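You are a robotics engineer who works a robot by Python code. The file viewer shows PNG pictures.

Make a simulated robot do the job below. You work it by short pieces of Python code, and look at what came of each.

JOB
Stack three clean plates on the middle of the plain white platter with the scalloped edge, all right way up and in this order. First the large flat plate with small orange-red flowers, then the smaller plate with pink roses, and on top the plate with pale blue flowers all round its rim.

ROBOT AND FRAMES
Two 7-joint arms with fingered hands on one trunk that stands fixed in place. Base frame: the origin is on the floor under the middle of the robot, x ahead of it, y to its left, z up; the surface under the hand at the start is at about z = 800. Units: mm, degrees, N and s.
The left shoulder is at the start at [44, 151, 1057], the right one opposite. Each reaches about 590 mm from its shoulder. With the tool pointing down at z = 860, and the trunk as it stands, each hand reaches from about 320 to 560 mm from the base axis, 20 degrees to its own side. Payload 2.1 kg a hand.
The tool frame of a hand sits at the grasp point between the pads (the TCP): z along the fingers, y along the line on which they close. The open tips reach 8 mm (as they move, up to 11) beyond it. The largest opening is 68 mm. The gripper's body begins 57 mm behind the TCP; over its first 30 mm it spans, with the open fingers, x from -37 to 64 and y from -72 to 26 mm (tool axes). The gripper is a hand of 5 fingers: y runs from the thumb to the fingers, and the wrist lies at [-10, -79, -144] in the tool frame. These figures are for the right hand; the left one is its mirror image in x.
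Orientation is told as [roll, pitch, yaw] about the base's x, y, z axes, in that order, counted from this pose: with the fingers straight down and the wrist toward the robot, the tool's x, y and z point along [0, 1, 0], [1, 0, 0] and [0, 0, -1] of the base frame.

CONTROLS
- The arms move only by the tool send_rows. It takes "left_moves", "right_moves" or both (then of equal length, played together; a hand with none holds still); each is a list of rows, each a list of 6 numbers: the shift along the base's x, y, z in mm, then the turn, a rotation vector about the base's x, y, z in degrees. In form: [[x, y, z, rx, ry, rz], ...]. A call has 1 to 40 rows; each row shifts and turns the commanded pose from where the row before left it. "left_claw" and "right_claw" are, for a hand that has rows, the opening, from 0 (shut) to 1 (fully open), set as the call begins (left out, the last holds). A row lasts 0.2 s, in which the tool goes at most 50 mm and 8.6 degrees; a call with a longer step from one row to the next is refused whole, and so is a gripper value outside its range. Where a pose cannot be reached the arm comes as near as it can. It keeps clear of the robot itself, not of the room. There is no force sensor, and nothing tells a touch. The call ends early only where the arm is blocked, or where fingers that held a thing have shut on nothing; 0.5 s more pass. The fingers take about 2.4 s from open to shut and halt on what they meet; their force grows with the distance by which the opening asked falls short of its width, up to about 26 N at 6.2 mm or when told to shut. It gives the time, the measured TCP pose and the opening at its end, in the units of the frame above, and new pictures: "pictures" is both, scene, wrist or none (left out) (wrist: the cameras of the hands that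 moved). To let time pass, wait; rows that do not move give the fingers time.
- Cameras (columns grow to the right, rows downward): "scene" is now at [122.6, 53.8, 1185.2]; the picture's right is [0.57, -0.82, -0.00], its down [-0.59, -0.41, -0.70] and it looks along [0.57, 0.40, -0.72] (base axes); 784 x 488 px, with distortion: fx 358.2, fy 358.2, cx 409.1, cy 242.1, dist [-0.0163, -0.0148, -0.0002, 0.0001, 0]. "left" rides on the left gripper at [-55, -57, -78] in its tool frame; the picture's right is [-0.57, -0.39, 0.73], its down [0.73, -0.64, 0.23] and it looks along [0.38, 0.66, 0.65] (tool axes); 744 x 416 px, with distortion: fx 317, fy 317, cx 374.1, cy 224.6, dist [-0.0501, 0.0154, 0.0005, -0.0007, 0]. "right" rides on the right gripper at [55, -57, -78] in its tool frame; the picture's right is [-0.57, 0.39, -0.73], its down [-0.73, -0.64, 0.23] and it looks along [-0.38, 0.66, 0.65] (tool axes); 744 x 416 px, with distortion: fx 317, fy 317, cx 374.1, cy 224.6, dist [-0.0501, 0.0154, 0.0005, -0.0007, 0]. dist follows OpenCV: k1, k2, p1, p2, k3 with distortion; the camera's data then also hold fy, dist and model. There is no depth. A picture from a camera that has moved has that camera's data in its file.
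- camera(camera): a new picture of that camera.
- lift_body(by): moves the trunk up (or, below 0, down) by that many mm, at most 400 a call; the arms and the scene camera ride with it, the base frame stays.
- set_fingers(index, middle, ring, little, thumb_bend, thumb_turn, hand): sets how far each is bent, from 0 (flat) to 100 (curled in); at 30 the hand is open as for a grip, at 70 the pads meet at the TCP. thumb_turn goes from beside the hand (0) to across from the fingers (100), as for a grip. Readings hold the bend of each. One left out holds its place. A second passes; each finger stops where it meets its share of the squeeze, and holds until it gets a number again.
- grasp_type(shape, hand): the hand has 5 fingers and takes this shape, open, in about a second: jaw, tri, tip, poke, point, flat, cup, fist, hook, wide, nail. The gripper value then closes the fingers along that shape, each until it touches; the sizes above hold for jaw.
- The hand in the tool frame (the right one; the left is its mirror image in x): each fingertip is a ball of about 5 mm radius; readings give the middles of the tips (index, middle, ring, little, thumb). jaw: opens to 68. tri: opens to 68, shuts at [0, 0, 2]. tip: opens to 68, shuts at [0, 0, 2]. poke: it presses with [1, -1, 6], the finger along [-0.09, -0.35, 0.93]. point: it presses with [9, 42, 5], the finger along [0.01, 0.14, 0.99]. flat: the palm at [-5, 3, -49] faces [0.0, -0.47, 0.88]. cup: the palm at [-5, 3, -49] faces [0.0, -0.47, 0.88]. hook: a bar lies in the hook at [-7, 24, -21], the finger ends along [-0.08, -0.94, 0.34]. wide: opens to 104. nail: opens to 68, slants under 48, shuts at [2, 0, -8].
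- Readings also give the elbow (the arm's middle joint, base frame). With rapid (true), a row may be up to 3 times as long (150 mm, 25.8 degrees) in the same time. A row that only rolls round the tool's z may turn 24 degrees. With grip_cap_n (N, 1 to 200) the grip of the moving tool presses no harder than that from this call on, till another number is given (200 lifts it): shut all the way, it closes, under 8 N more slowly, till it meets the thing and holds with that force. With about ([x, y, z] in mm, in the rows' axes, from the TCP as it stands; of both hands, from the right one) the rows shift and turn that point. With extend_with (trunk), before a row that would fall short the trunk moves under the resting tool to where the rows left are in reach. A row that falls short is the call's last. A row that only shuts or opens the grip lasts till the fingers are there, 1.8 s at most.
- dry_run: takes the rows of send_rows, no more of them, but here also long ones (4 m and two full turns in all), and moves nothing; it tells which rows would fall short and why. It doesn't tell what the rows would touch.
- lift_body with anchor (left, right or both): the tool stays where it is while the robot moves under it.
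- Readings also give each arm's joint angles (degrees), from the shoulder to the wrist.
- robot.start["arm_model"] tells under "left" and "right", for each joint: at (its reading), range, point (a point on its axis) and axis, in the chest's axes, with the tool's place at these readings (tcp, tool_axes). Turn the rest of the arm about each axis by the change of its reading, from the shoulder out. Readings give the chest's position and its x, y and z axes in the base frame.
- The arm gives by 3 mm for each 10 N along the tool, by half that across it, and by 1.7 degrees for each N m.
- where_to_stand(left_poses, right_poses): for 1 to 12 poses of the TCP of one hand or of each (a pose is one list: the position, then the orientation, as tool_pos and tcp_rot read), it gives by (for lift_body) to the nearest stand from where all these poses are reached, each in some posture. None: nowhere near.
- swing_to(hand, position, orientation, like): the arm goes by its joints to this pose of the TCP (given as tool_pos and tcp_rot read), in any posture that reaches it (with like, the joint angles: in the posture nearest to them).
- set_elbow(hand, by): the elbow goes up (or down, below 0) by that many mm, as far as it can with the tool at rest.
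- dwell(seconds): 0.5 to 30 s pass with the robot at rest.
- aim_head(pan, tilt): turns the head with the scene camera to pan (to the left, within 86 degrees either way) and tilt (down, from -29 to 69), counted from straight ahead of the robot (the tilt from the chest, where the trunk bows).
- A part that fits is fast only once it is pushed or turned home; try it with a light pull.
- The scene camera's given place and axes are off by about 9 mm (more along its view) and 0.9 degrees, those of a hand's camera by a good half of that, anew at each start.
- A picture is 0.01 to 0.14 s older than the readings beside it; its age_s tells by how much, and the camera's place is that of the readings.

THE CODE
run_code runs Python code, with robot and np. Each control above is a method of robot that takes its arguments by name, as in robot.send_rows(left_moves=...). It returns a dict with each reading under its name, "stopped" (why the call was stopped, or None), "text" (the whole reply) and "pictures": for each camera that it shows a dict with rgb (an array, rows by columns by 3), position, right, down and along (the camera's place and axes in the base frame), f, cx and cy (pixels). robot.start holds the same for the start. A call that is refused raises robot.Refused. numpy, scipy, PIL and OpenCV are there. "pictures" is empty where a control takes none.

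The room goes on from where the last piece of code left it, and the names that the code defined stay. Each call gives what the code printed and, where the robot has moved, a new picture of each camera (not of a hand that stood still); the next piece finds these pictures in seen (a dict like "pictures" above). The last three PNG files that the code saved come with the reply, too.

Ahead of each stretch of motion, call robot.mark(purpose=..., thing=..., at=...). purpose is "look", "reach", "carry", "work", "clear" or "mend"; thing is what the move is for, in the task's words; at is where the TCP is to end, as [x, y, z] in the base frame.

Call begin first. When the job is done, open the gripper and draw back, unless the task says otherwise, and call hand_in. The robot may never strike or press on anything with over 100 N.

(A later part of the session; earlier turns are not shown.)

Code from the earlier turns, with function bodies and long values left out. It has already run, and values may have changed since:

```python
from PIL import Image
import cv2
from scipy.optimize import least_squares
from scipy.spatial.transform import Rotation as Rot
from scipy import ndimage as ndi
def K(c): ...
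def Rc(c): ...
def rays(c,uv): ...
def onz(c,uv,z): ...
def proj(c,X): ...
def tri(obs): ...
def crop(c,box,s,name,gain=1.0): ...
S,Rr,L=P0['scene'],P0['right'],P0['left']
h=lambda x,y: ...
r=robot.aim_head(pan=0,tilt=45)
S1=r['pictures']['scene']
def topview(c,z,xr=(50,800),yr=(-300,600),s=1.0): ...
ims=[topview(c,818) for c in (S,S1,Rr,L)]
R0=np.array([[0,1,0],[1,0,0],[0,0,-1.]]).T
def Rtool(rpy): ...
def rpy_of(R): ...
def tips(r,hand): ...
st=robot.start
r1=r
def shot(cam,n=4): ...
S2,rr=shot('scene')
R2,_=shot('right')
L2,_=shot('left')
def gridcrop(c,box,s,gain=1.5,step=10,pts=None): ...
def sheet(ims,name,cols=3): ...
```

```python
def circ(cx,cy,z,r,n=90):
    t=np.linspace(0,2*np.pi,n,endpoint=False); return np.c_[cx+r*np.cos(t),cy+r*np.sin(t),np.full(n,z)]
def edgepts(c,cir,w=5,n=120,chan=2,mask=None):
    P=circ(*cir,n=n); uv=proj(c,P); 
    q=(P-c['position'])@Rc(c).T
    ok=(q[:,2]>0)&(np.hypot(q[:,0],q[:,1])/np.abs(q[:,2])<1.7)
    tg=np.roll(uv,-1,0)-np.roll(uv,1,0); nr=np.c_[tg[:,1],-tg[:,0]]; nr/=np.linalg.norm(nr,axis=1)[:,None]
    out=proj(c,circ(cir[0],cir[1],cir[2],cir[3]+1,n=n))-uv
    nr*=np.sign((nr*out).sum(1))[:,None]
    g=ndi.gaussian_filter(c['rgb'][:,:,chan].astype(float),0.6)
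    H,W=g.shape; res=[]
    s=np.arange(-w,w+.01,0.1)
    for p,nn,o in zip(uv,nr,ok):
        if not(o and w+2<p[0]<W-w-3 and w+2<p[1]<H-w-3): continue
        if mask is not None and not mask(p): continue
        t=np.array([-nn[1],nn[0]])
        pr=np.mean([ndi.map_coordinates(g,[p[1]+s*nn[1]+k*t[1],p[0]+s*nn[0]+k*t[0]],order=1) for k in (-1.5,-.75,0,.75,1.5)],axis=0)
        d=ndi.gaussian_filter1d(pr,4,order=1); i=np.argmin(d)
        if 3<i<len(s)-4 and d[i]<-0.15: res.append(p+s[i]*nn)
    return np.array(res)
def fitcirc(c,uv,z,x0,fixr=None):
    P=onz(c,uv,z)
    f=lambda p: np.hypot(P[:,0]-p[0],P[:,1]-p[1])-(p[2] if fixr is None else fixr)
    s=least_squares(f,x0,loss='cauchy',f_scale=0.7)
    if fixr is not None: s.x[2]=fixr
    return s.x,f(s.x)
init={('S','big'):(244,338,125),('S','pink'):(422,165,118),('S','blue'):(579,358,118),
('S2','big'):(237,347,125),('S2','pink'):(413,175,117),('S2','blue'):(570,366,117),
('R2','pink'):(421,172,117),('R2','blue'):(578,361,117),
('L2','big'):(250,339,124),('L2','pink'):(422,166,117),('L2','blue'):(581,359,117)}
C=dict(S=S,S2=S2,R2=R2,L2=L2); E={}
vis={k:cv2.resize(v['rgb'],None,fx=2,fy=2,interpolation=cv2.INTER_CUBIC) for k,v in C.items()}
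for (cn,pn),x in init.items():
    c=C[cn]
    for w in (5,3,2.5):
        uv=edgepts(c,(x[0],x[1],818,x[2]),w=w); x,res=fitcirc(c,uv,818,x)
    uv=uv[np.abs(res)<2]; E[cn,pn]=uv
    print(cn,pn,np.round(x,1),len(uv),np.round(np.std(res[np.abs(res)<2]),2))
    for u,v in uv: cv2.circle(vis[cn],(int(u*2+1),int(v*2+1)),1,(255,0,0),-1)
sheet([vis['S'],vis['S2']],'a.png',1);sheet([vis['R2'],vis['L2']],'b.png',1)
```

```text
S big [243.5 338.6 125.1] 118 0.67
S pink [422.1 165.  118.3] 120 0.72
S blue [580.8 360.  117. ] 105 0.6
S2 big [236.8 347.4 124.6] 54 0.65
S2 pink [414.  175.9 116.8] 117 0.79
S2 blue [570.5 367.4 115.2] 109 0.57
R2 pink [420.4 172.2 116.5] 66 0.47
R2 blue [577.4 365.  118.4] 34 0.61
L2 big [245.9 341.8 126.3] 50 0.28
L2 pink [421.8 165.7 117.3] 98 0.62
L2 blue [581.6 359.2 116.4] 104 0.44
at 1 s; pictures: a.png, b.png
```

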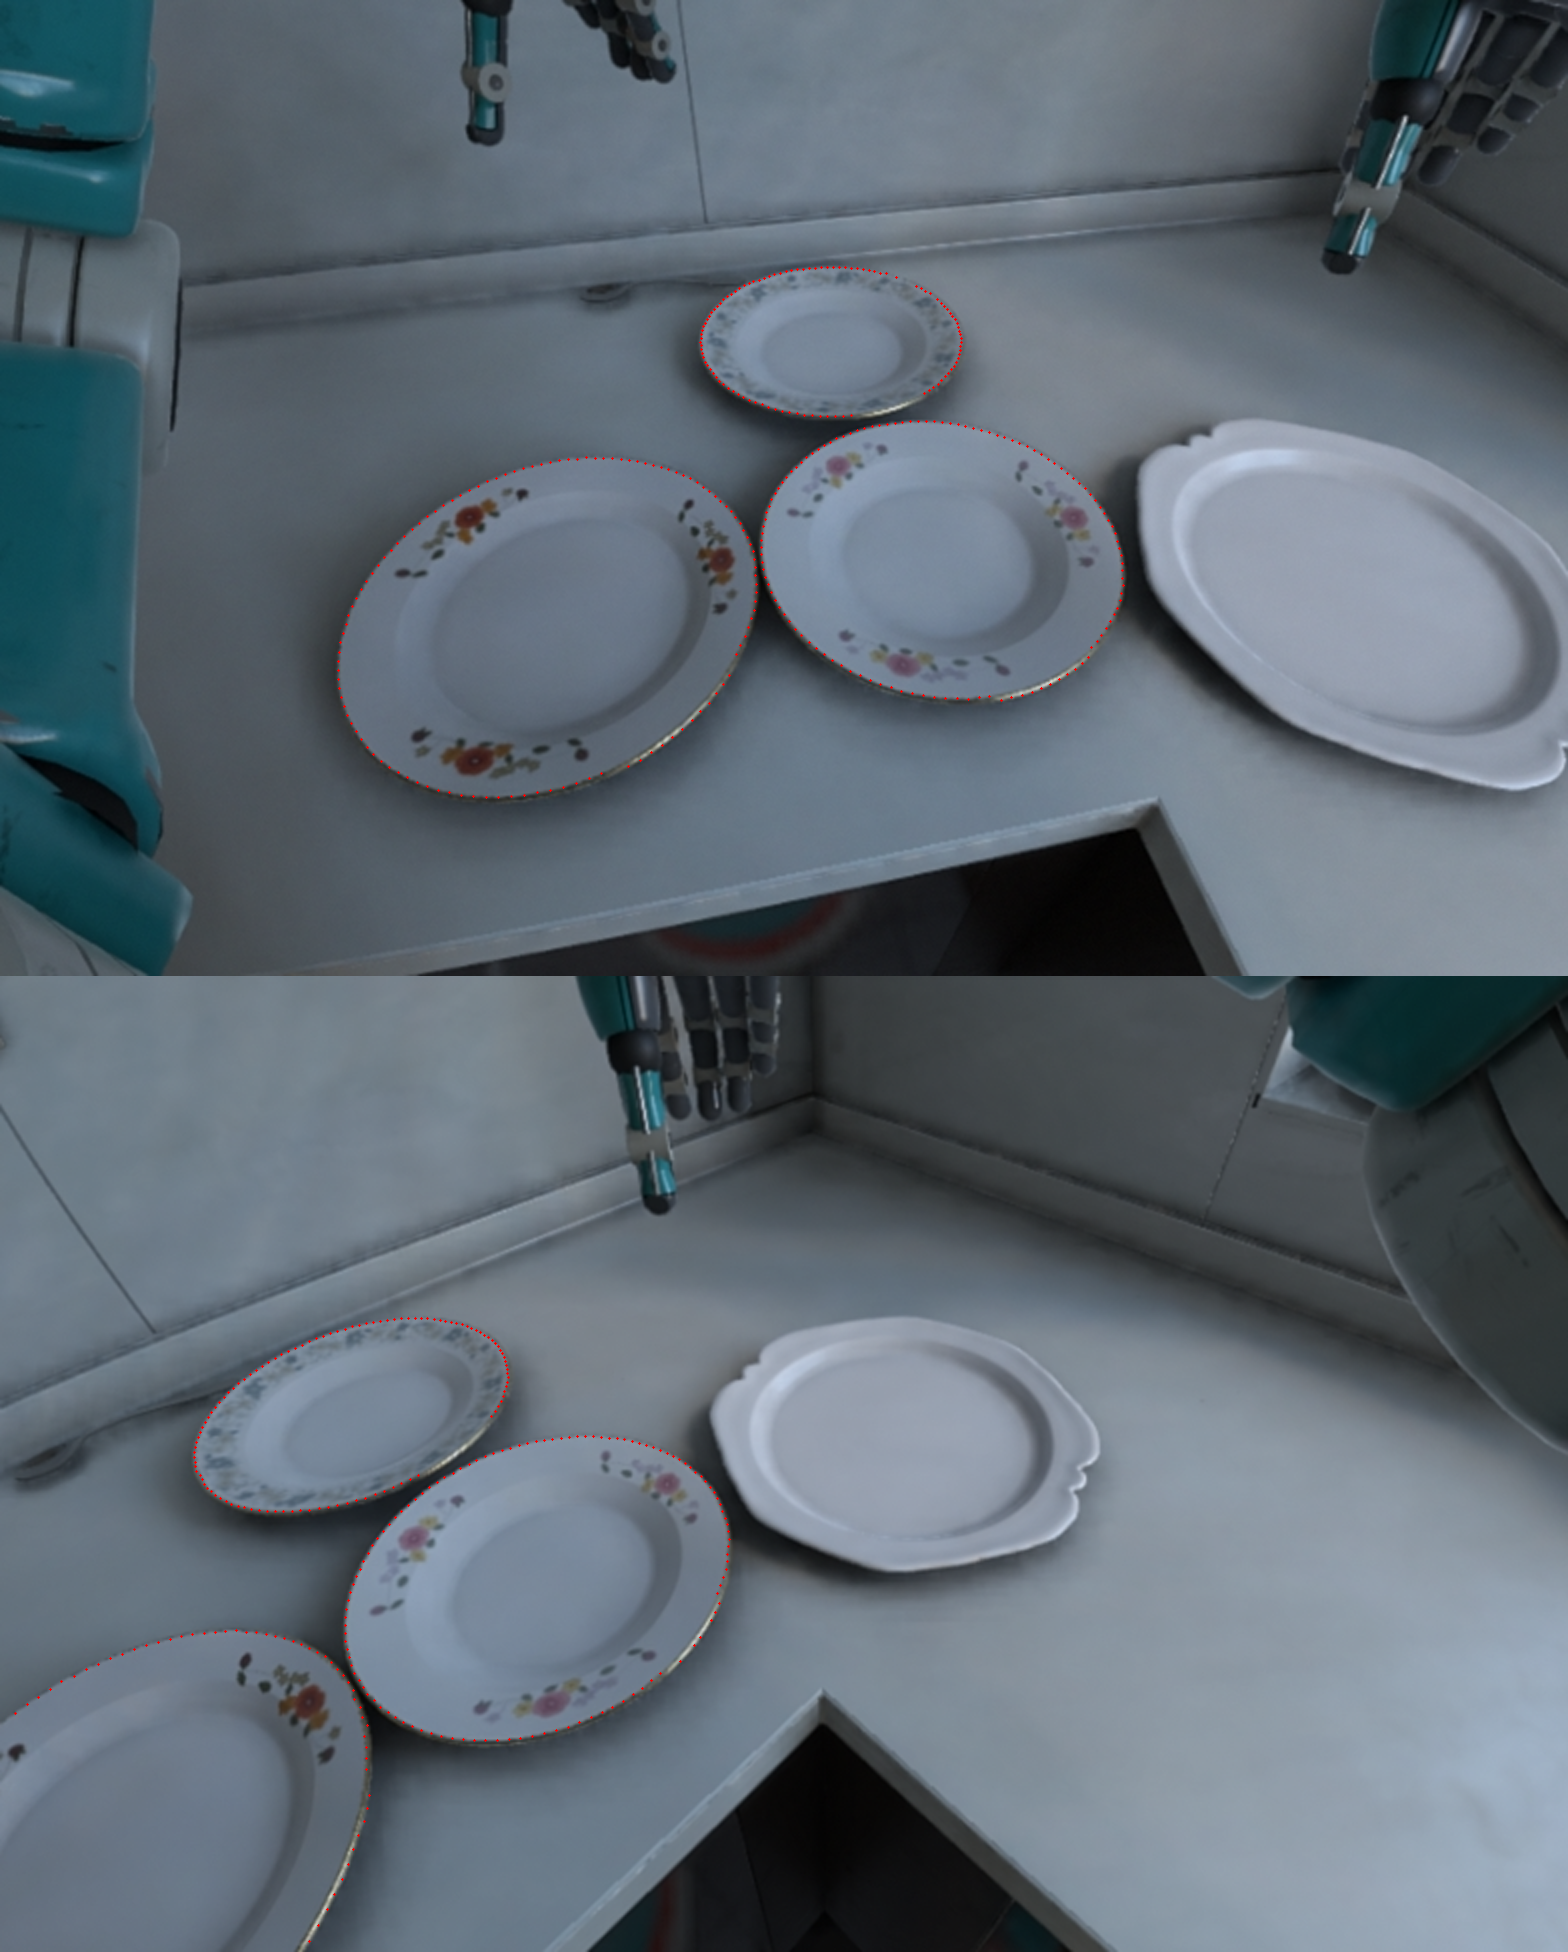

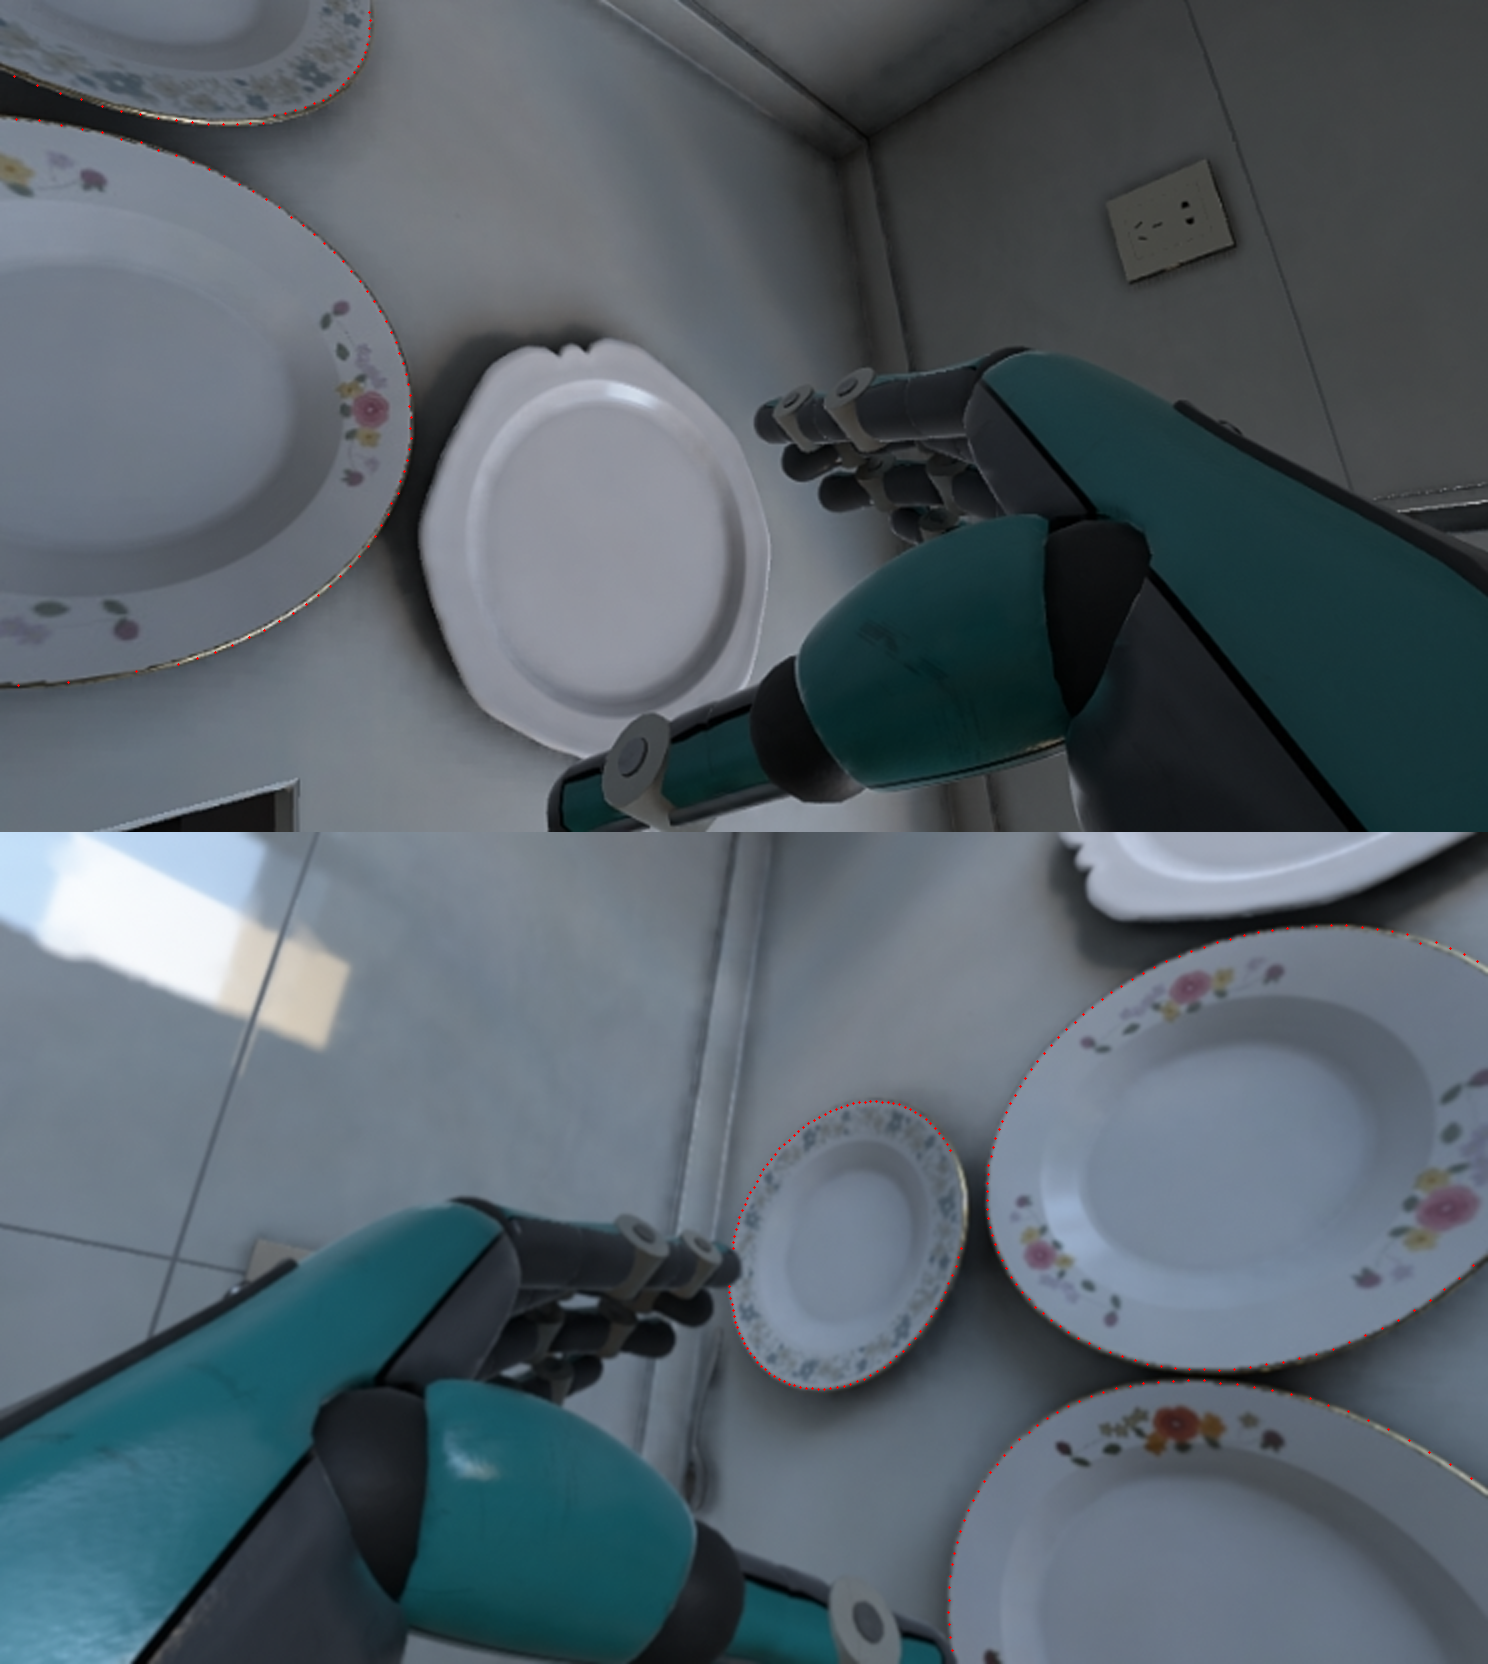

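```python
F={'roseA':dict(S=(1074,517),S2=(667,507),R2=(371,409),L2=(1190,155)),
'pA1':dict(S=(1023,466),S2=(606,480),R2=(341,308),L2=(1087,210)),
'pA2':dict(S=(1086,561),S2=(691,542),R2=(353,478),L2=(1274,141)),
'roseB':dict(S=(838,466),S2=(413,562),L2=(1040,423)),
'pB1':dict(S=(794,513),S2=(377,634),L2=(1111,487)),
'pB2':dict(S=(882,449),S2=(458,524),R2=(94,180),L2=(1023,369)),
'roseC':dict(S=(903,663),S2=(551,727),L2=(1448,376)),
'pC1':dict(S=(1003,670),S2=(649,679),R2=(126,629)),
'pC2':dict(S=(847,635),S2=(482,732),L2=(1367,446)),
'roseO':dict(S=(721,559),S2=(309,723),L2=(1176,592)),
'oA1':dict(S=(689,504),S2=(246,684),L2=(1063,616)),
'oA2':dict(S=(720,608),S2=(326,778),L2=(1273,608)),
'oB2':dict(S=(522,494),S2=(16,776)),
'corner':dict(S=(1158,798),S2=(822,714),R2=(298,779)),
'far':dict(S2=(813,119),R2=(867,138)),
'tile':dict(S=(706,222),S2=(156,357))}
def blob(c,uv,rad):
    im=c['rgb'].astype(float); red=(im[...,0]-im[...,1])/(im[...,0]+im[...,1]+1)
    uv=np.array(uv,float)
    for _ in range(5):
        yy,xx=np.mgrid[:im.shape[0],:im.shape[1]]
        m=np.hypot(xx-uv[0],yy-uv[1])<rad
        v=red[m]; w=np.clip(v-(0.6*v.min()+0.4*v.max()),0,0.3*(v.max()-v.min()))
        uv=np.array([(xx[m]*w).sum(),(yy[m]*w).sum()])/w.sum()
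    return uv
FO={}
for n,d in F.items():
    FO[n]={}
    for cn,p in d.items():
        u=h(*p)
        if n[0] in 'po':
            u2=blob(C[cn],u,6 if cn[0]=='S' else 8)
            if np.linalg.norm(u2-u)<1.5: u=u2
            else: print('skip',n,cn,u2-u)
        FO[n][cn]=u
TIP=[('S',tips(st,'left'),[(331,34.5),(321,33),(310,27.5),(296,7),(242.5,63)]),
('S',tips(st,'right')[2:],[(716.5,84.5),(745,70),(670,127.5)]),
('S2',tips(r1,'right'),[(339,65.5),(354.5,65.5),(369,62),(382,44.5),(329,110)]),
('L2',tips(r1,'left')[:4],[(360,217),(346.5,237),(328,253),(293,267.5)]),
('R2',tips(r1,'right')[:4],[(387,211),(400.5,230),(418.5,246),(453,261)])]
def corr(c,d=None):
    if d is None: d=CAL[c['name']]
    R=Rc(c); u,_,vt=np.linalg.svd(R); R=u@vt
    R2_=Rot.from_rotvec(d[3:],degrees=True).as_matrix().T@R
    o=dict(c); o['position']=np.array(c['position'])+R.T@d[:3]; o['right'],o['down'],o['along']=R2_
    return o
PL={'big':(245,340,815,125),'pink':(420,168,818,117),'blue':(578,361,818,117)}
def bundle(verbose=True):
    global CAL,PLF,PTS,CC
    cn=list(C); pn=list(PL); fn=list(FO)
    x0=np.r_[np.zeros(18+6*len(cn)),np.ravel([PL[p] for p in pn]),np.ravel([tri([(C[k],u) for k,u in FO[f].items()])[0] for f in fn])]
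    def unpack(x):
        cal=dict(scene=x[:6],left=x[6:12],right=x[12:18]); i=18
        cc={k:corr(C[k],cal[C[k]['name']]+x[i+6*j:i+6*j+6]) for j,k in enumerate(cn)}; i+=6*len(cn)
        pl={p:x[i+4*j:i+4*j+4] for j,p in enumerate(pn)}; i+=4*len(pn)
        pt={f:x[i+3*j:i+3*j+3] for j,f in enumerate(fn)}
        return cal,cc,pl,pt
    def fun(x):
        cal,cc,pl,pt=unpack(x); o=[x[:6]/[5,5,8,.55,.55,.55],x[6:12]/[3,3,4,.33,.33,.33],x[12:18]/[3,3,4,.33,.33,.33],x[18:18+6*len(cn)]/np.tile([.4,.4,.4,.08,.08,.08],len(cn))]
        for (k,p),uv in E.items():
            Q=onz(cc[k],uv,pl[p][2]); o.append((np.hypot(Q[:,0]-pl[p][0],Q[:,1]-pl[p][1])-pl[p][3])/1.5)
        for f in fn:
            for k,u in FO[f].items(): o.append((proj(cc[k],pt[f])[0]-u)/0.5)
        for k,X,uv in TIP: o.append(((proj(cc[k],X)-np.array(uv))/1.5).ravel())
        return np.concatenate(o)
    s=least_squares(fun,x0,loss='soft_l1',f_scale=2,x_scale='jac')
    CAL,CC,PLF,PTS=unpack(s.x)
    sd=np.sqrt(np.diag(np.linalg.pinv(s.jac.T@s.jac)))
    if verbose:
        for k in CAL: print(k,np.round(CAL[k],2))
        print(np.round(sd[:18],2))
        i=18+6*len(cn)
        for j,p in enumerate(pn): print(p,np.round(PLF[p],1),np.round(sd[i+4*j:i+4*j+4],1))
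        for f in fn:
            p={'p':'pink','r':'pink','o':'big'}.get(f[0]); p='big' if f=='roseO' else p
            print(f,np.round(PTS[f],1),np.round(np.hypot(*(PTS[f][:2]-PLF[p][:2])),1) if p else '',[np.round(proj(CC[k],PTS[f])[0]-u,1).tolist() for k,u in FO[f].items()])
        for k,X,uv in TIP: print(k,np.round(proj(CC[k],X)-np.array(uv),1).tolist())
bundle()
```

```text
skip pB2 R2 [-0.91278418 -1.40476653]
skip pC2 S [-1.33817268  0.98562526]
skip pC2 L2 [1.47676637 1.22628399]
scene [ 0.92 -6.86 15.59  0.11  0.1   0.51]
left [-0.78 -0.88  7.57  0.35  0.26 -0.15]
right [ 2.97  0.82  1.47  0.08 -0.02  0.1 ]
[0.7  0.57 0.62 0.09 0.11 0.11 0.61 0.61 0.97 0.15 0.13 0.12 0.7  0.67
 1.25 0.18 0.16 0.14]
big [254.1 337.9 824.7 121. ] [0.8 1.1 1.5 0.5]
pink [421.1 167.5 828.8 112.5] [1.2 0.5 1.4 0.4]
blue [574.2 352.1 828.9 111.5] [2.  1.4 1.7 0.5]
roseA [489.3 102.6 824.9] 94.1 [[-0.3, -0.0], [-0.1, 0.0], [0.1, 0.7], [-0.4, -0.1]]
pA1 [516.9 150.4 825.4] 97.3 [[-0.5, -0.1], [-0.0, -0.0], [0.2, 0.3], [-0.1, -0.1]]
pA2 [458.9  82.1 824.7] 93.4 [[-0.3, -0.0], [-0.1, -0.0], [0.2, 0.5], [-0.2, -0.0]]
roseB [443.5 258.8 824.2] 94.0 [[-0.2, -0.2], [0.2, 0.0], [0.1, 0.0]]
pB1 [389.2 259.6 824.4] 97.5 [[-0.2, -0.1], [0.2, -0.1], [0.0, 0.0]]
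pB2 [477.2 243.  823.5] 94.1 [[0.1, 0.3], [0.5, -0.0], [-0.2, -0.5], [0.1, -0.2]]
roseC [330.8 141.7 825.5] 93.9 [[-0.2, 0.5], [-0.3, -0.0], [-0.1, -0.4]]
pC1 [358.7  94.2 824.8] 96.3 [[-0.3, -0.0], [-0.1, 0.0], [0.2, 0.2]]
pC2 [329.4 178.4 824. ] 92.4 [[-0.8, 0.2], [0.5, -1.1], [0.2, 0.3]]
roseO [333.4 274.5 822.4] 101.6 [[0.0, -0.2], [-0.2, 0.8], [-0.1, -0.5]]
oA1 [358.  323.5 822.1] 104.9 [[-0.2, -0.1], [0.1, -0.1], [0.0, 0.0]]
oA2 [305.3 251.2 821.6] 100.8 [[0.2, 0.0], [-0.0, -0.1], [0.0, 0.2]]
oB2 [298.8 423.  825.5] 96.1 [[0.0, -0.0], [0.0, 0.0]]
corner [350.3  -1.4 800.1]  [[-0.5, 0.0], [0.1, -0.2], [0.2, 0.2]]
far [1.2227e+03 6.0000e-01 8.3570e+02]  [[0.1, -0.2], [-0.2, 0.0]]
tile [651.5 557.4 842.4]  [[-0.0, 0.3], [-0.0, -0.2]]
S [[0.3, 0.6], [-0.1, 0.1], [0.4, -0.5], [0.5, 2.3], [-0.7, 0.0]]
S [[-0.2, 1.4], [0.7, 0.6], [2.7, -0.7]]
S2 [[0.7, -0.2], [-0.2, 0.6], [-0.2, 0.2], [-0.3, -0.7], [0.5, -0.2]]
L2 [[-0.1, -0.2], [-1.5, -0.5], [-1.7, 0.1], [0.2, 0.7]]
R2 [[-0.1, 0.6], [-1.1, -0.4], [-1.1, 0.7], [0.3, -0.9]]
at 1 s; pictures: none, as the robot has not moved
```

```python
def tv(c,cen,z,R=160,s=2.5,gain=1.0):
    im=topview(c,z,(cen[0]-R,cen[0]+R),(cen[1]-R,cen[1]+R),s).astype(float)
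    m=im[im.shape[0]//2-50:im.shape[0]//2+50,im.shape[1]//2-50:im.shape[1]//2+50]; m=m[m>0].mean() if (m>0).any() else 110
    return np.clip((im-m)*2.5*110/m+150,0,255).astype(np.uint8)
def rings(im,rs,s=2.5):
    n=im.shape[0]//2
    for r_ in rs:
        for t in np.arange(0,360,15): cv2.circle(im,(int(n+r_*s*np.cos(np.radians(t))),int(n+r_*s*np.sin(np.radians(t)))),1,(255,0,0),-1)
    return im
print(tri([(CC['S'],h(1196,437)),(CC['S2'],h(747,391)),(CC['R2'],h(572,345)),(CC['L2'],h(1077,32))]))
sheet([rings(tv(CC[k],(545,-56),825),(80,100,120,140)) for k in ('S','S2','R2','L2')],'a.png',2)
sheet([rings(tv(CC[k],PLF[p],z,130),(60,70,80,90,100)) for p,z,ks in (('big',819,('S','S2','L2')),('pink',821,('S2','R2','L2')),('blue',821,('S','S2','L2'))) for k in ks],'b.png',3)
def totool(X,r,hand): return (np.array(X)-np.array(r[hand+'_tool_pos']))@Rtool(r[hand+'_tcp_rot'])
for n,a,b in (('DIP',(330.5,22),(350,206)),('thIP',(247.5,41),(434,395))):
    X,e=tri([(CC['S'],np.array(a)),(CC['L2'],np.array(b))]); print(n,totool(X,st,'left'),e)
```

```text
(array([621.05792191,  56.66561674, 820.90296738]), [array([-0.9,  0. ]), array([-0.1,  0.4]), array([0.6, 0.7]), array([-0.6, -0.7])])
DIP [-8.7233734  34.99944928 -7.97247174] [array([-0.,  0.]), array([-0., -0.])]
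thIP [ -5.95665328 -34.81012502 -12.19145978] [array([-0.1, -0. ]), array([ 0. , -0.3])]
at 1 s; pictures: a.png, b.png
```

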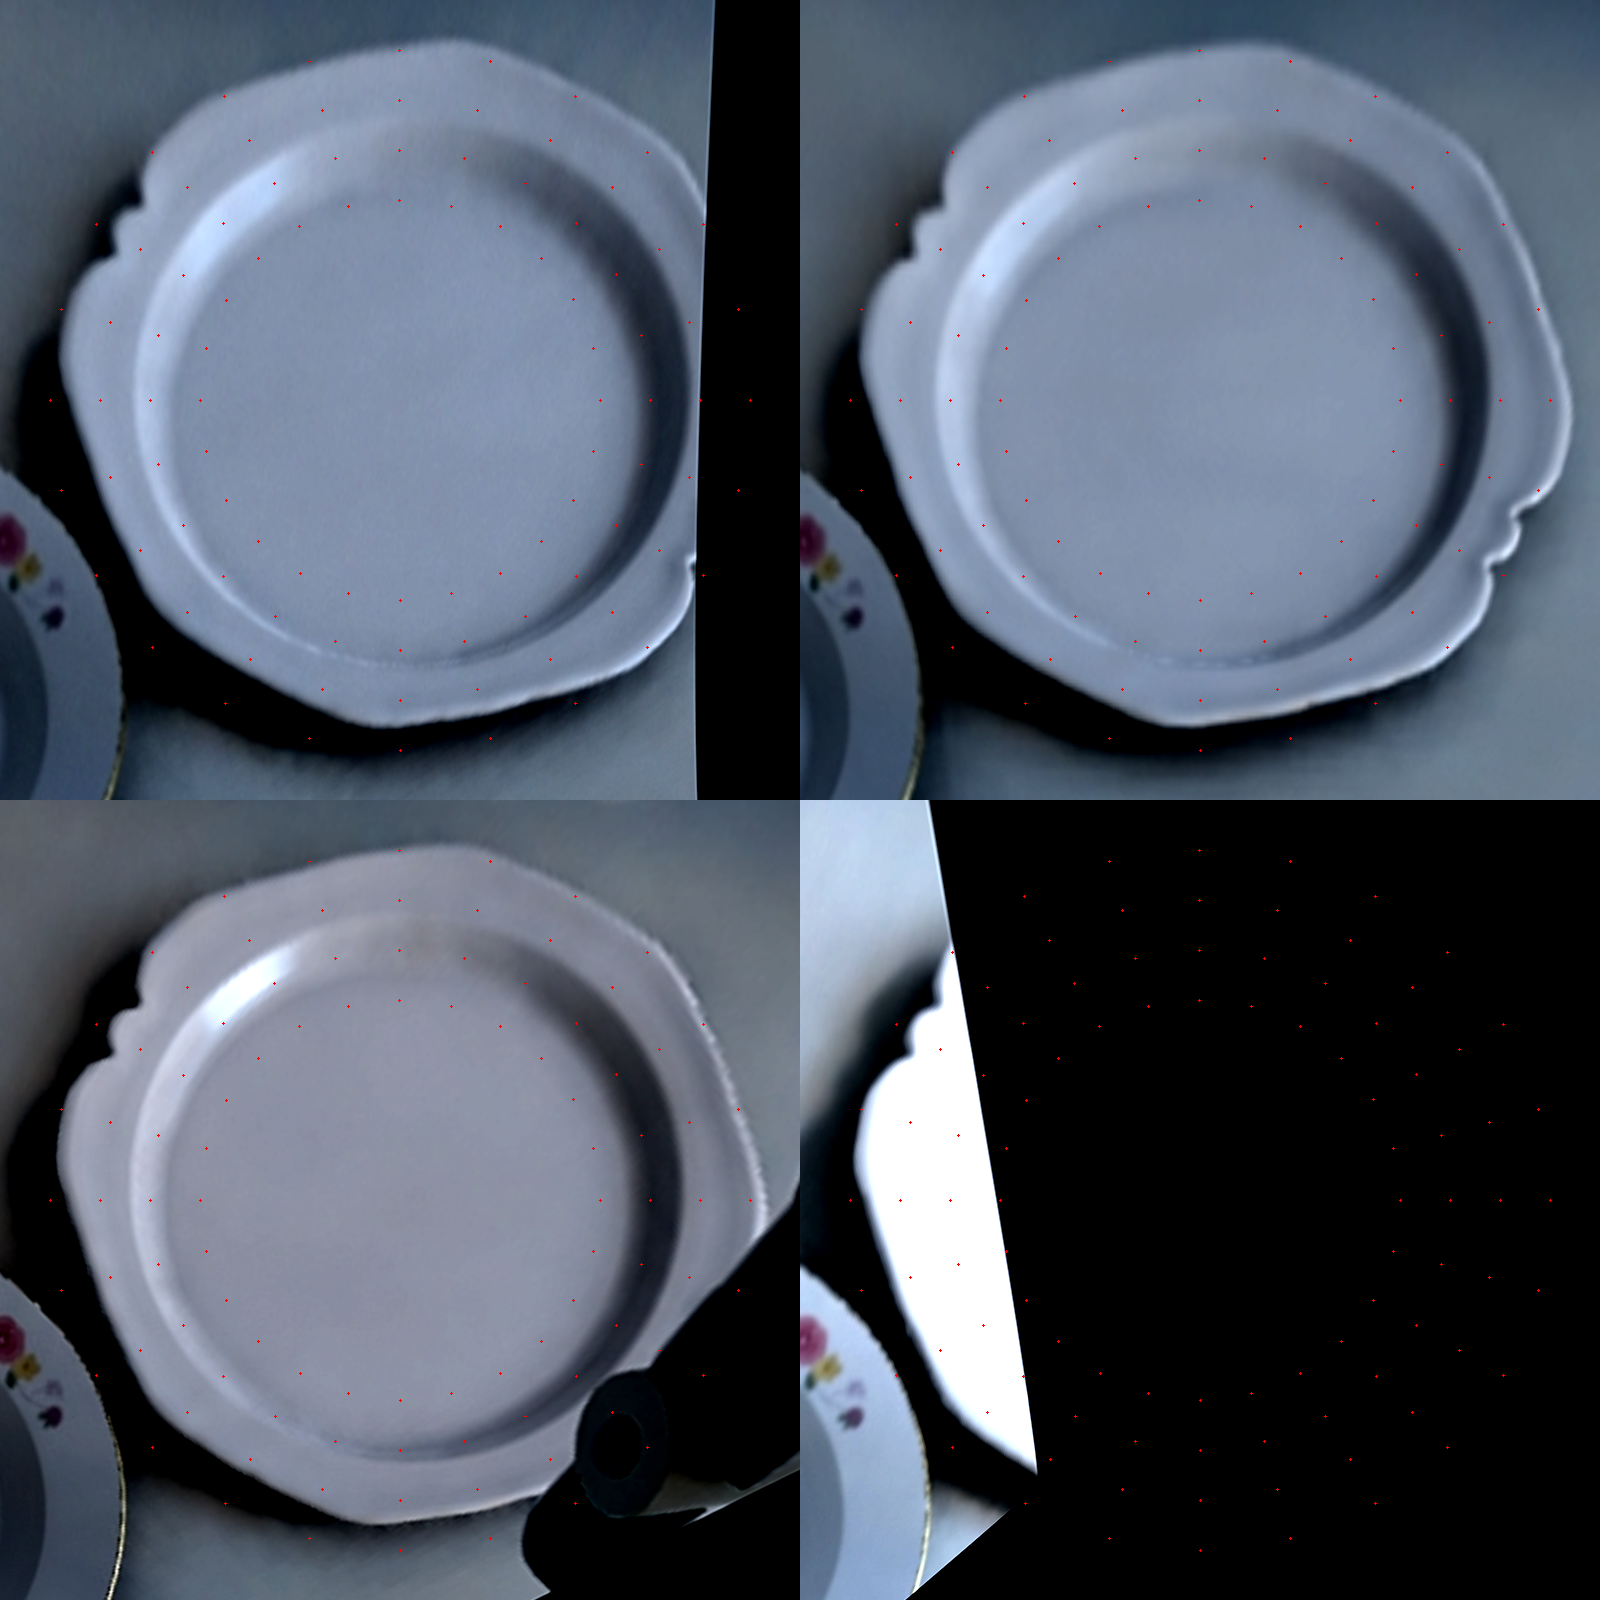

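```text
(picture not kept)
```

```python
AM=st['arm_model']
def chest(r): return np.array(r['chest position']),np.array(r['chest axes']).T
def fk(q,hand='left',ch=None):
    m=AM[hand]; cp,cR=ch if ch is not None else chest(r1)
    R=np.eye(3);t=np.zeros(3);pts=[]
    for i in range(7):
        p=np.array(m['point'][i]);a=np.array(m['axis'][i]);a=a/np.linalg.norm(a)
        pts.append(R@p+t)
        an=np.radians(q[i]-m['at'][i]); Kk=np.array([[0,-a[2],a[1]],[a[2],0,-a[0]],[-a[1],a[0],0]])
        Ri=np.eye(3)+np.sin(an)*Kk+(1-np.cos(an))*Kk@Kk
        t=t+R@(p-Ri@p);R=R@Ri
    return cp+cR@(R@np.array(m['tcp'])+t),cR@R@np.array(m['tool_axes']).T,np.array([cp+cR@p for p in pts])
print(fk(r1['left_joint angles']))
def Rg(d,th,roll=0):
    d,th=np.radians([d,th]); u=np.array([np.cos(d),np.sin(d),0]);Z=np.array([0,0,1.])
    z=u*np.cos(th)-Z*np.sin(th); y=-u*np.sin(th)-Z*np.cos(th)
    return Rot.from_rotvec(u*np.radians(roll)).as_matrix()@np.c_[np.cross(y,z),y,z]
def ik(p,R,q0,hand='left',ch=None,w=0.002):
    rg=np.array(AM[hand]['range']); mid=rg.mean(1); hw=(rg[:,1]-rg[:,0])/2
    def f(q):
        pp,RR,_=fk(q,hand,ch)
        return np.r_[pp-p,3*Rot.from_matrix(RR@R.T).as_rotvec(degrees=True),((q-mid)/hw)**3*0.5]
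    s=least_squares(f,np.clip(q0,rg[:,0]+.1,rg[:,1]-.1),bounds=(rg[:,0],rg[:,1]),max_nfev=60)
    return s.x,np.linalg.norm(s.fun[:6]),np.min(hw-np.abs(s.x-mid))
U=lambda d:np.array([np.cos(np.radians(d)),np.sin(np.radians(d)),0])
CEN=dict(big=np.array([254,338,819.]),pink=np.array([421,167.5,821]),blue=np.array([574,352,821.]),plat=np.array([552,-62,850.]))
q0=np.array(r1['left_joint angles'])
seeds=[q0,np.array([30,30,-30,70,60,-30,-90.]),np.array([30,30,-30,70,-100,30,90.]),np.array([30,30,-30,70,60,-30,120.]),np.array([30,30,-30,70,-100,30,-90.])]
import time;t0=time.time()
for n,ds in (('big',(-60,-30,0,30)),('pink',(-60,-30,0)),('blue',(0,20)),('plat',(-50,-25,0))):
    for d in ds:
        out=[]
        for sd in seeds[1:]:
            q,e,mg=ik(CEN[n]-88*U(d),Rg(d,18),sd)
            if e<1 and not any(np.abs(q-o).max()<20 for o in out): out.append(q); print(n,d,np.round(q),round(mg),np.round(fk(q)[2][3]),np.round(fk(q)[2][5]))
        if not out: print(n,d,'none')
print(time.time()-t0)
```

```text
(array([ 305.58012181,  283.71338183, 1100.90774372]), array([[-1.31088970e-03,  9.99975345e-01,  2.59346904e-03],
       [ 1.00000725e+00,  1.32834411e-03,  3.98075475e-04],
       [ 3.09787393e-04,  2.59141172e-03, -9.99984034e-01]]), array([[  43.51338   ,   92.29713   , 1056.39146   ],
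       [  43.52472107,  151.49732   , 1056.37244033],
       [  67.53334413,  212.40663682, 1054.37519827],
       [ 136.08997678,  350.3813555 , 1071.40771673],
       [ 173.036664  ,  347.00880589, 1129.97973326],
       [ 225.88422708,  293.4098642 , 1244.56376153],
       [ 259.11588542,  293.49435225, 1200.70297797]]))
big -60 [  13.   97.  -63.   61.  -12.   66. -130.] 42 [  55.  371. 1060.] [145. 507. 939.]
big -60 [ -31.   66.   37.   61.  -71.   87. -106.] 28 [ 15. 358. 986.] [145. 507. 939.]
big -60 [-27.  64.  38.  61. 104. -90.  75.] 25 [ 16. 355. 977.] [145. 507. 939.]
big -30 [  53.  117. -106.  102.   -7.   30. -116.] 30 [ -18.  357. 1104.] [ 76. 430. 939.]
big -30 [-38.  32.  62. 102. -94.  85. -68.] 28 [-69. 288. 926.] [ 76. 430. 939.]
big -30 [-36.  32.  63. 102.  85. -87. 112.] 28 [-66. 285. 920.] [ 76. 430. 939.]
big 0 [  1. 119. -83. 134. -67. -38. -24.] 10 [  55.  354. 1140.] [ 54. 328. 939.]
big 0 [ -41.    8.   60.  134. -116.   76.  -33.] 10 [-104.  205.  902.] [ 54. 328. 939.]
big 0 [-41.   8.  60. 134.  64. -76. 147.] 10 [-104.  205.  903.] [ 54. 328. 939.]
big 0 [  54.  124. -115.  134.  -40.  -13.  -65.] 10 [ -40.  345. 1118.] [ 54. 328. 939.]
big 30 none
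pink -60 [ 80.  72. -99.  84. -57.  46. -68.] 48 [ 129.  352. 1027.] [312. 336. 941.]
pink -60 [ 48.  70. -56.  84. -72.  56. -62.] 59 [117. 349. 995.] [312. 336. 941.]
pink -60 [ 31.  63. -29.  84.  95. -66. 120.] 49 [111. 340. 965.] [312. 336. 941.]
pink -60 [ 34.  65. -35.  84. -81.  63. -60.] 52 [112. 343. 973.] [312. 336. 941.]
pink -30 [  65.   82.  -89.  120.   57.  -33. -159.] 13 [  92.  364. 1028.] [243. 259. 941.]
pink -30 [  23.   78.  -42.  120. -121.   40.   14.] 24 [  79.  362. 1003.] [243. 259. 941.]
pink -30 [  3.  23.  16. 120.  44. -90. 154.] 18 [ 58. 244. 857.] [243. 259. 941.]
pink -30 [   7.   72.  -22.  120. -121.   47.    8.] 24 [ 68. 356. 979.] [243. 259. 941.]
pink 0 [  50.   64.  -75.  134.   23.  -73. -104.] 10 [130. 336. 975.] [221. 158. 941.]
pink 0 [  51.   64.  -76.  134. -157.   73.   76.] 7 [131. 337. 976.] [221. 158. 941.]
pink 0 [  1. -11.   8. 134.  -3. -93. 167.] 5 [ 50. 113. 840.] [221. 158. 941.]
pink 0 [  29.   58.  -51.  134. -158.   78.   65.] 6 [109. 327. 942.] [221. 158. 941.]
blue 0 [  62.   52.  -59.   53. -106.   46.   -4.] 51 [177. 309. 982.] [374. 342. 941.]
blue 0 [ 51.  20.  25.  53.  14. -71. 146.] 26 [201. 236. 928.] [374. 342. 941.]
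blue 20 [  70.   48.  -75.   63.   52.  -50. -135.] 37 [193. 298. 989.] [389. 274. 941.]
blue 20 [  77.   49.  -89.   63. -122.   46.   50.] 42 [ 198.  299. 1004.] [389. 274. 941.]
blue 20 [ 55.  -2.  44.  63. -22. -67. 161.] 11 [220. 162. 926.] [389. 274. 941.]
blue 20 [  63.   46.  -62.   63. -134.   54.   41.] 30 [190. 294. 975.] [389. 274. 941.]
plat -50 [ 80.  19. -84.  61. -97.  49. -11.] 42 [ 250.  200. 1000.] [416.  85. 970.]
plat -50 [ 57.   4. -28.  61.  40. -75. 153.] 19 [228. 154. 936.] [416.  85. 970.]
plat -25 [  84.   14.  -95.   76.   54.  -54. -131.] 37 [ 256.  180. 1009.] [366.  14. 970.]
plat -25 [  86.   14.  -97.   76. -125.   53.   50.] 37 [ 257.  180. 1013.] [366.  14. 970.]
plat -25 [ 42. -20. -11.  76.  -5. -81. 172.] 0 [183.  72. 906.] [366.  14. 970.]
plat 0 [  80.   -7.  -90.   59.   42.  -72. -106.] 16 [250. 101. 998.] [352. -72. 970.]
plat 0 [  88.   -7. -103.   59. -127.   66.   80.] 16 [ 254.   99. 1020.] [352. -72. 970.]
4.7601306438446045
at 1 s; pictures: none, as the robot has not moved
```

```python
from scipy.spatial.transform import Slerp
def pose(r,hand): return np.array(r[hand+'_tool_pos']),Rtool(r[hand+'_tcp_rot'])
def step(a,b): return np.r_[b[0]-a[0],Rot.from_matrix(b[1]@a[1].T).as_rotvec(degrees=True)]
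def rows_of(ps): return [np.round(step(a,b),3).tolist() for a,b in zip(ps[:-1],ps[1:])]
pre=(CEN['big']*[1,1,0]-97*U(-43)-55*U(-25)+[0,0,880],Rg(-25,18))
print(pre[0],rpy_of(pre[1]))
for sd in ([0,80,-20,90,-60,50,-80],[30,100,-70,90,-30,35,-100],[-25,60,30,90,-80,70,-75],[-25,60,30,90,100,-70,105]):
    q,e,mg=ik(*pre,np.array(sd,float)); print(np.round(q),e,mg,np.round(fk(q)[2][3]))
    print([np.round(fk(q0+(q-q0)*t)[0]).tolist() for t in np.linspace(0,1,7)])
g=(CEN['big']*[1,1,0]-97*U(-43)+[0,0,822],Rg(-25,12))
up=(g[0]+[0,0,80],Rg(-25,0))
pl=(CEN['plat']*[1,1,0]-97*U(-43)+[0,0,890],Rg(-25,0))
pl2=(pl[0]-[0,0,50],Rg(-25,45))
o=robot.dry_run(left_moves=rows_of([pose(r1,'left'),pre,g,up,pl,pl2])); print(o)
```

```text
[133.21176266 427.39784532 880.        ] [  0.  72. 155.]
[  37.  128. -101.   96.   11.   47. -127.] 0.011301308989881987 19.1929630597851 [ -19.  339. 1152.]
[[306.0, 284.0, 1101.0], [357.0, 344.0, 1054.0], [375.0, 416.0, 1009.0], [362.0, 470.0, 972.0], [324.0, 488.0, 934.0], [249.0, 470.0, 894.0], [133.0, 427.0, 880.0]]
[  47.  129. -102.   96.   -1.   47. -118.] 0.006087813924512317 17.92344813735147 [ -38.  337. 1142.]
[[306.0, 284.0, 1101.0], [357.0, 349.0, 1063.0], [374.0, 426.0, 1031.0], [364.0, 480.0, 1004.0], [329.0, 494.0, 966.0], [256.0, 474.0, 913.0], [133.0, 427.0, 880.0]]
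[-46.  36.  81.  96. -86.  96. -68.] 0.0010421280755700012 19.345445077568783 [-81. 300. 953.]
[[306.0, 284.0, 1101.0], [402.0, 323.0, 1127.0], [420.0, 400.0, 1153.0], [376.0, 447.0, 1156.0], [330.0, 433.0, 1112.0], [279.0, 413.0, 996.0], [133.0, 427.0, 880.0]]
[-44.  36.  82.  96.  93. -97. 112.] 0.0011399547924710468 18.233928421925285 [-79. 300. 951.]
[[306.0, 284.0, 1101.0], [323.0, 262.0, 1060.0], [327.0, 257.0, 1015.0], [316.0, 274.0, 967.0], [283.0, 313.0, 919.0], [221.0, 368.0, 883.0], [133.0, 427.0, 880.0]]
{'stopped': None, 'text': 'left hand would fall short: row 4, 5 (row 4: joint 2, 5 at its end (1 is at the shoulder); short by 146.0 mm and 0.0 degrees; another posture of the arm reaches the last pose; with extend_with the robot looks for a place from which the rows are in reach)\nleft fingertips at the last pose, as now bent (base frame): [[458.0, 17.0, 813.0], [454.0, 7.0, 812.0], [447.0, -2.0, 814.0], [437.0, -8.0, 824.0], [505.0, -9.0, 868.0]]', 'left hand would fall short': 'row 4, 5 (row 4: joint 2, 5 at its end (1 is at the shoulder); short by 146.0 mm and 0.0 degrees; another posture of the arm reaches the last pose; with extend_with the robot looks for a place from which the rows are in reach)', 'left fingertips at the last pose, as now bent (base frame)': [[458.0, 17.0, 813.0], [454.0, 7.0, 812.0], [447.0, -2.0, 814.0], [437.0, -8.0, 824.0], [505.0, -9.0, 868.0]], 'pictures': {}}
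at 1 s; pictures: scene
```

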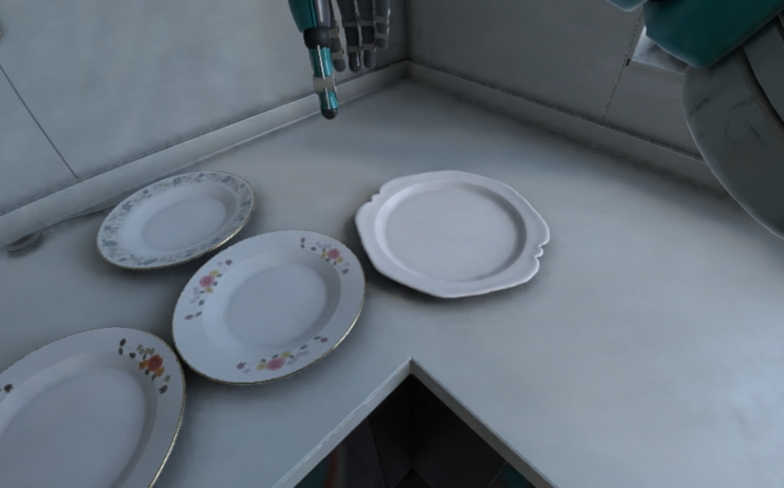

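```python
robot.mark(purpose="look",thing="large flat plate with orange-red flowers",at=[311.4,284.9,1098.4])
r2=robot.aim_head(pan=58,tilt=45)
S3,_=shot('scene')
crop(S3,(0,0,784,488),2,'a.png',1.3)
c=corr(S3); print(np.round(2*proj(c,[[133,427,800],[30,470,800],[-50,470,800],[30,470,950]])))
```

```text
[[588. 571.]
 [416. 594.]
 [283. 651.]
 [298. 419.]]
at 3 s; pictures: scene, a.png
```

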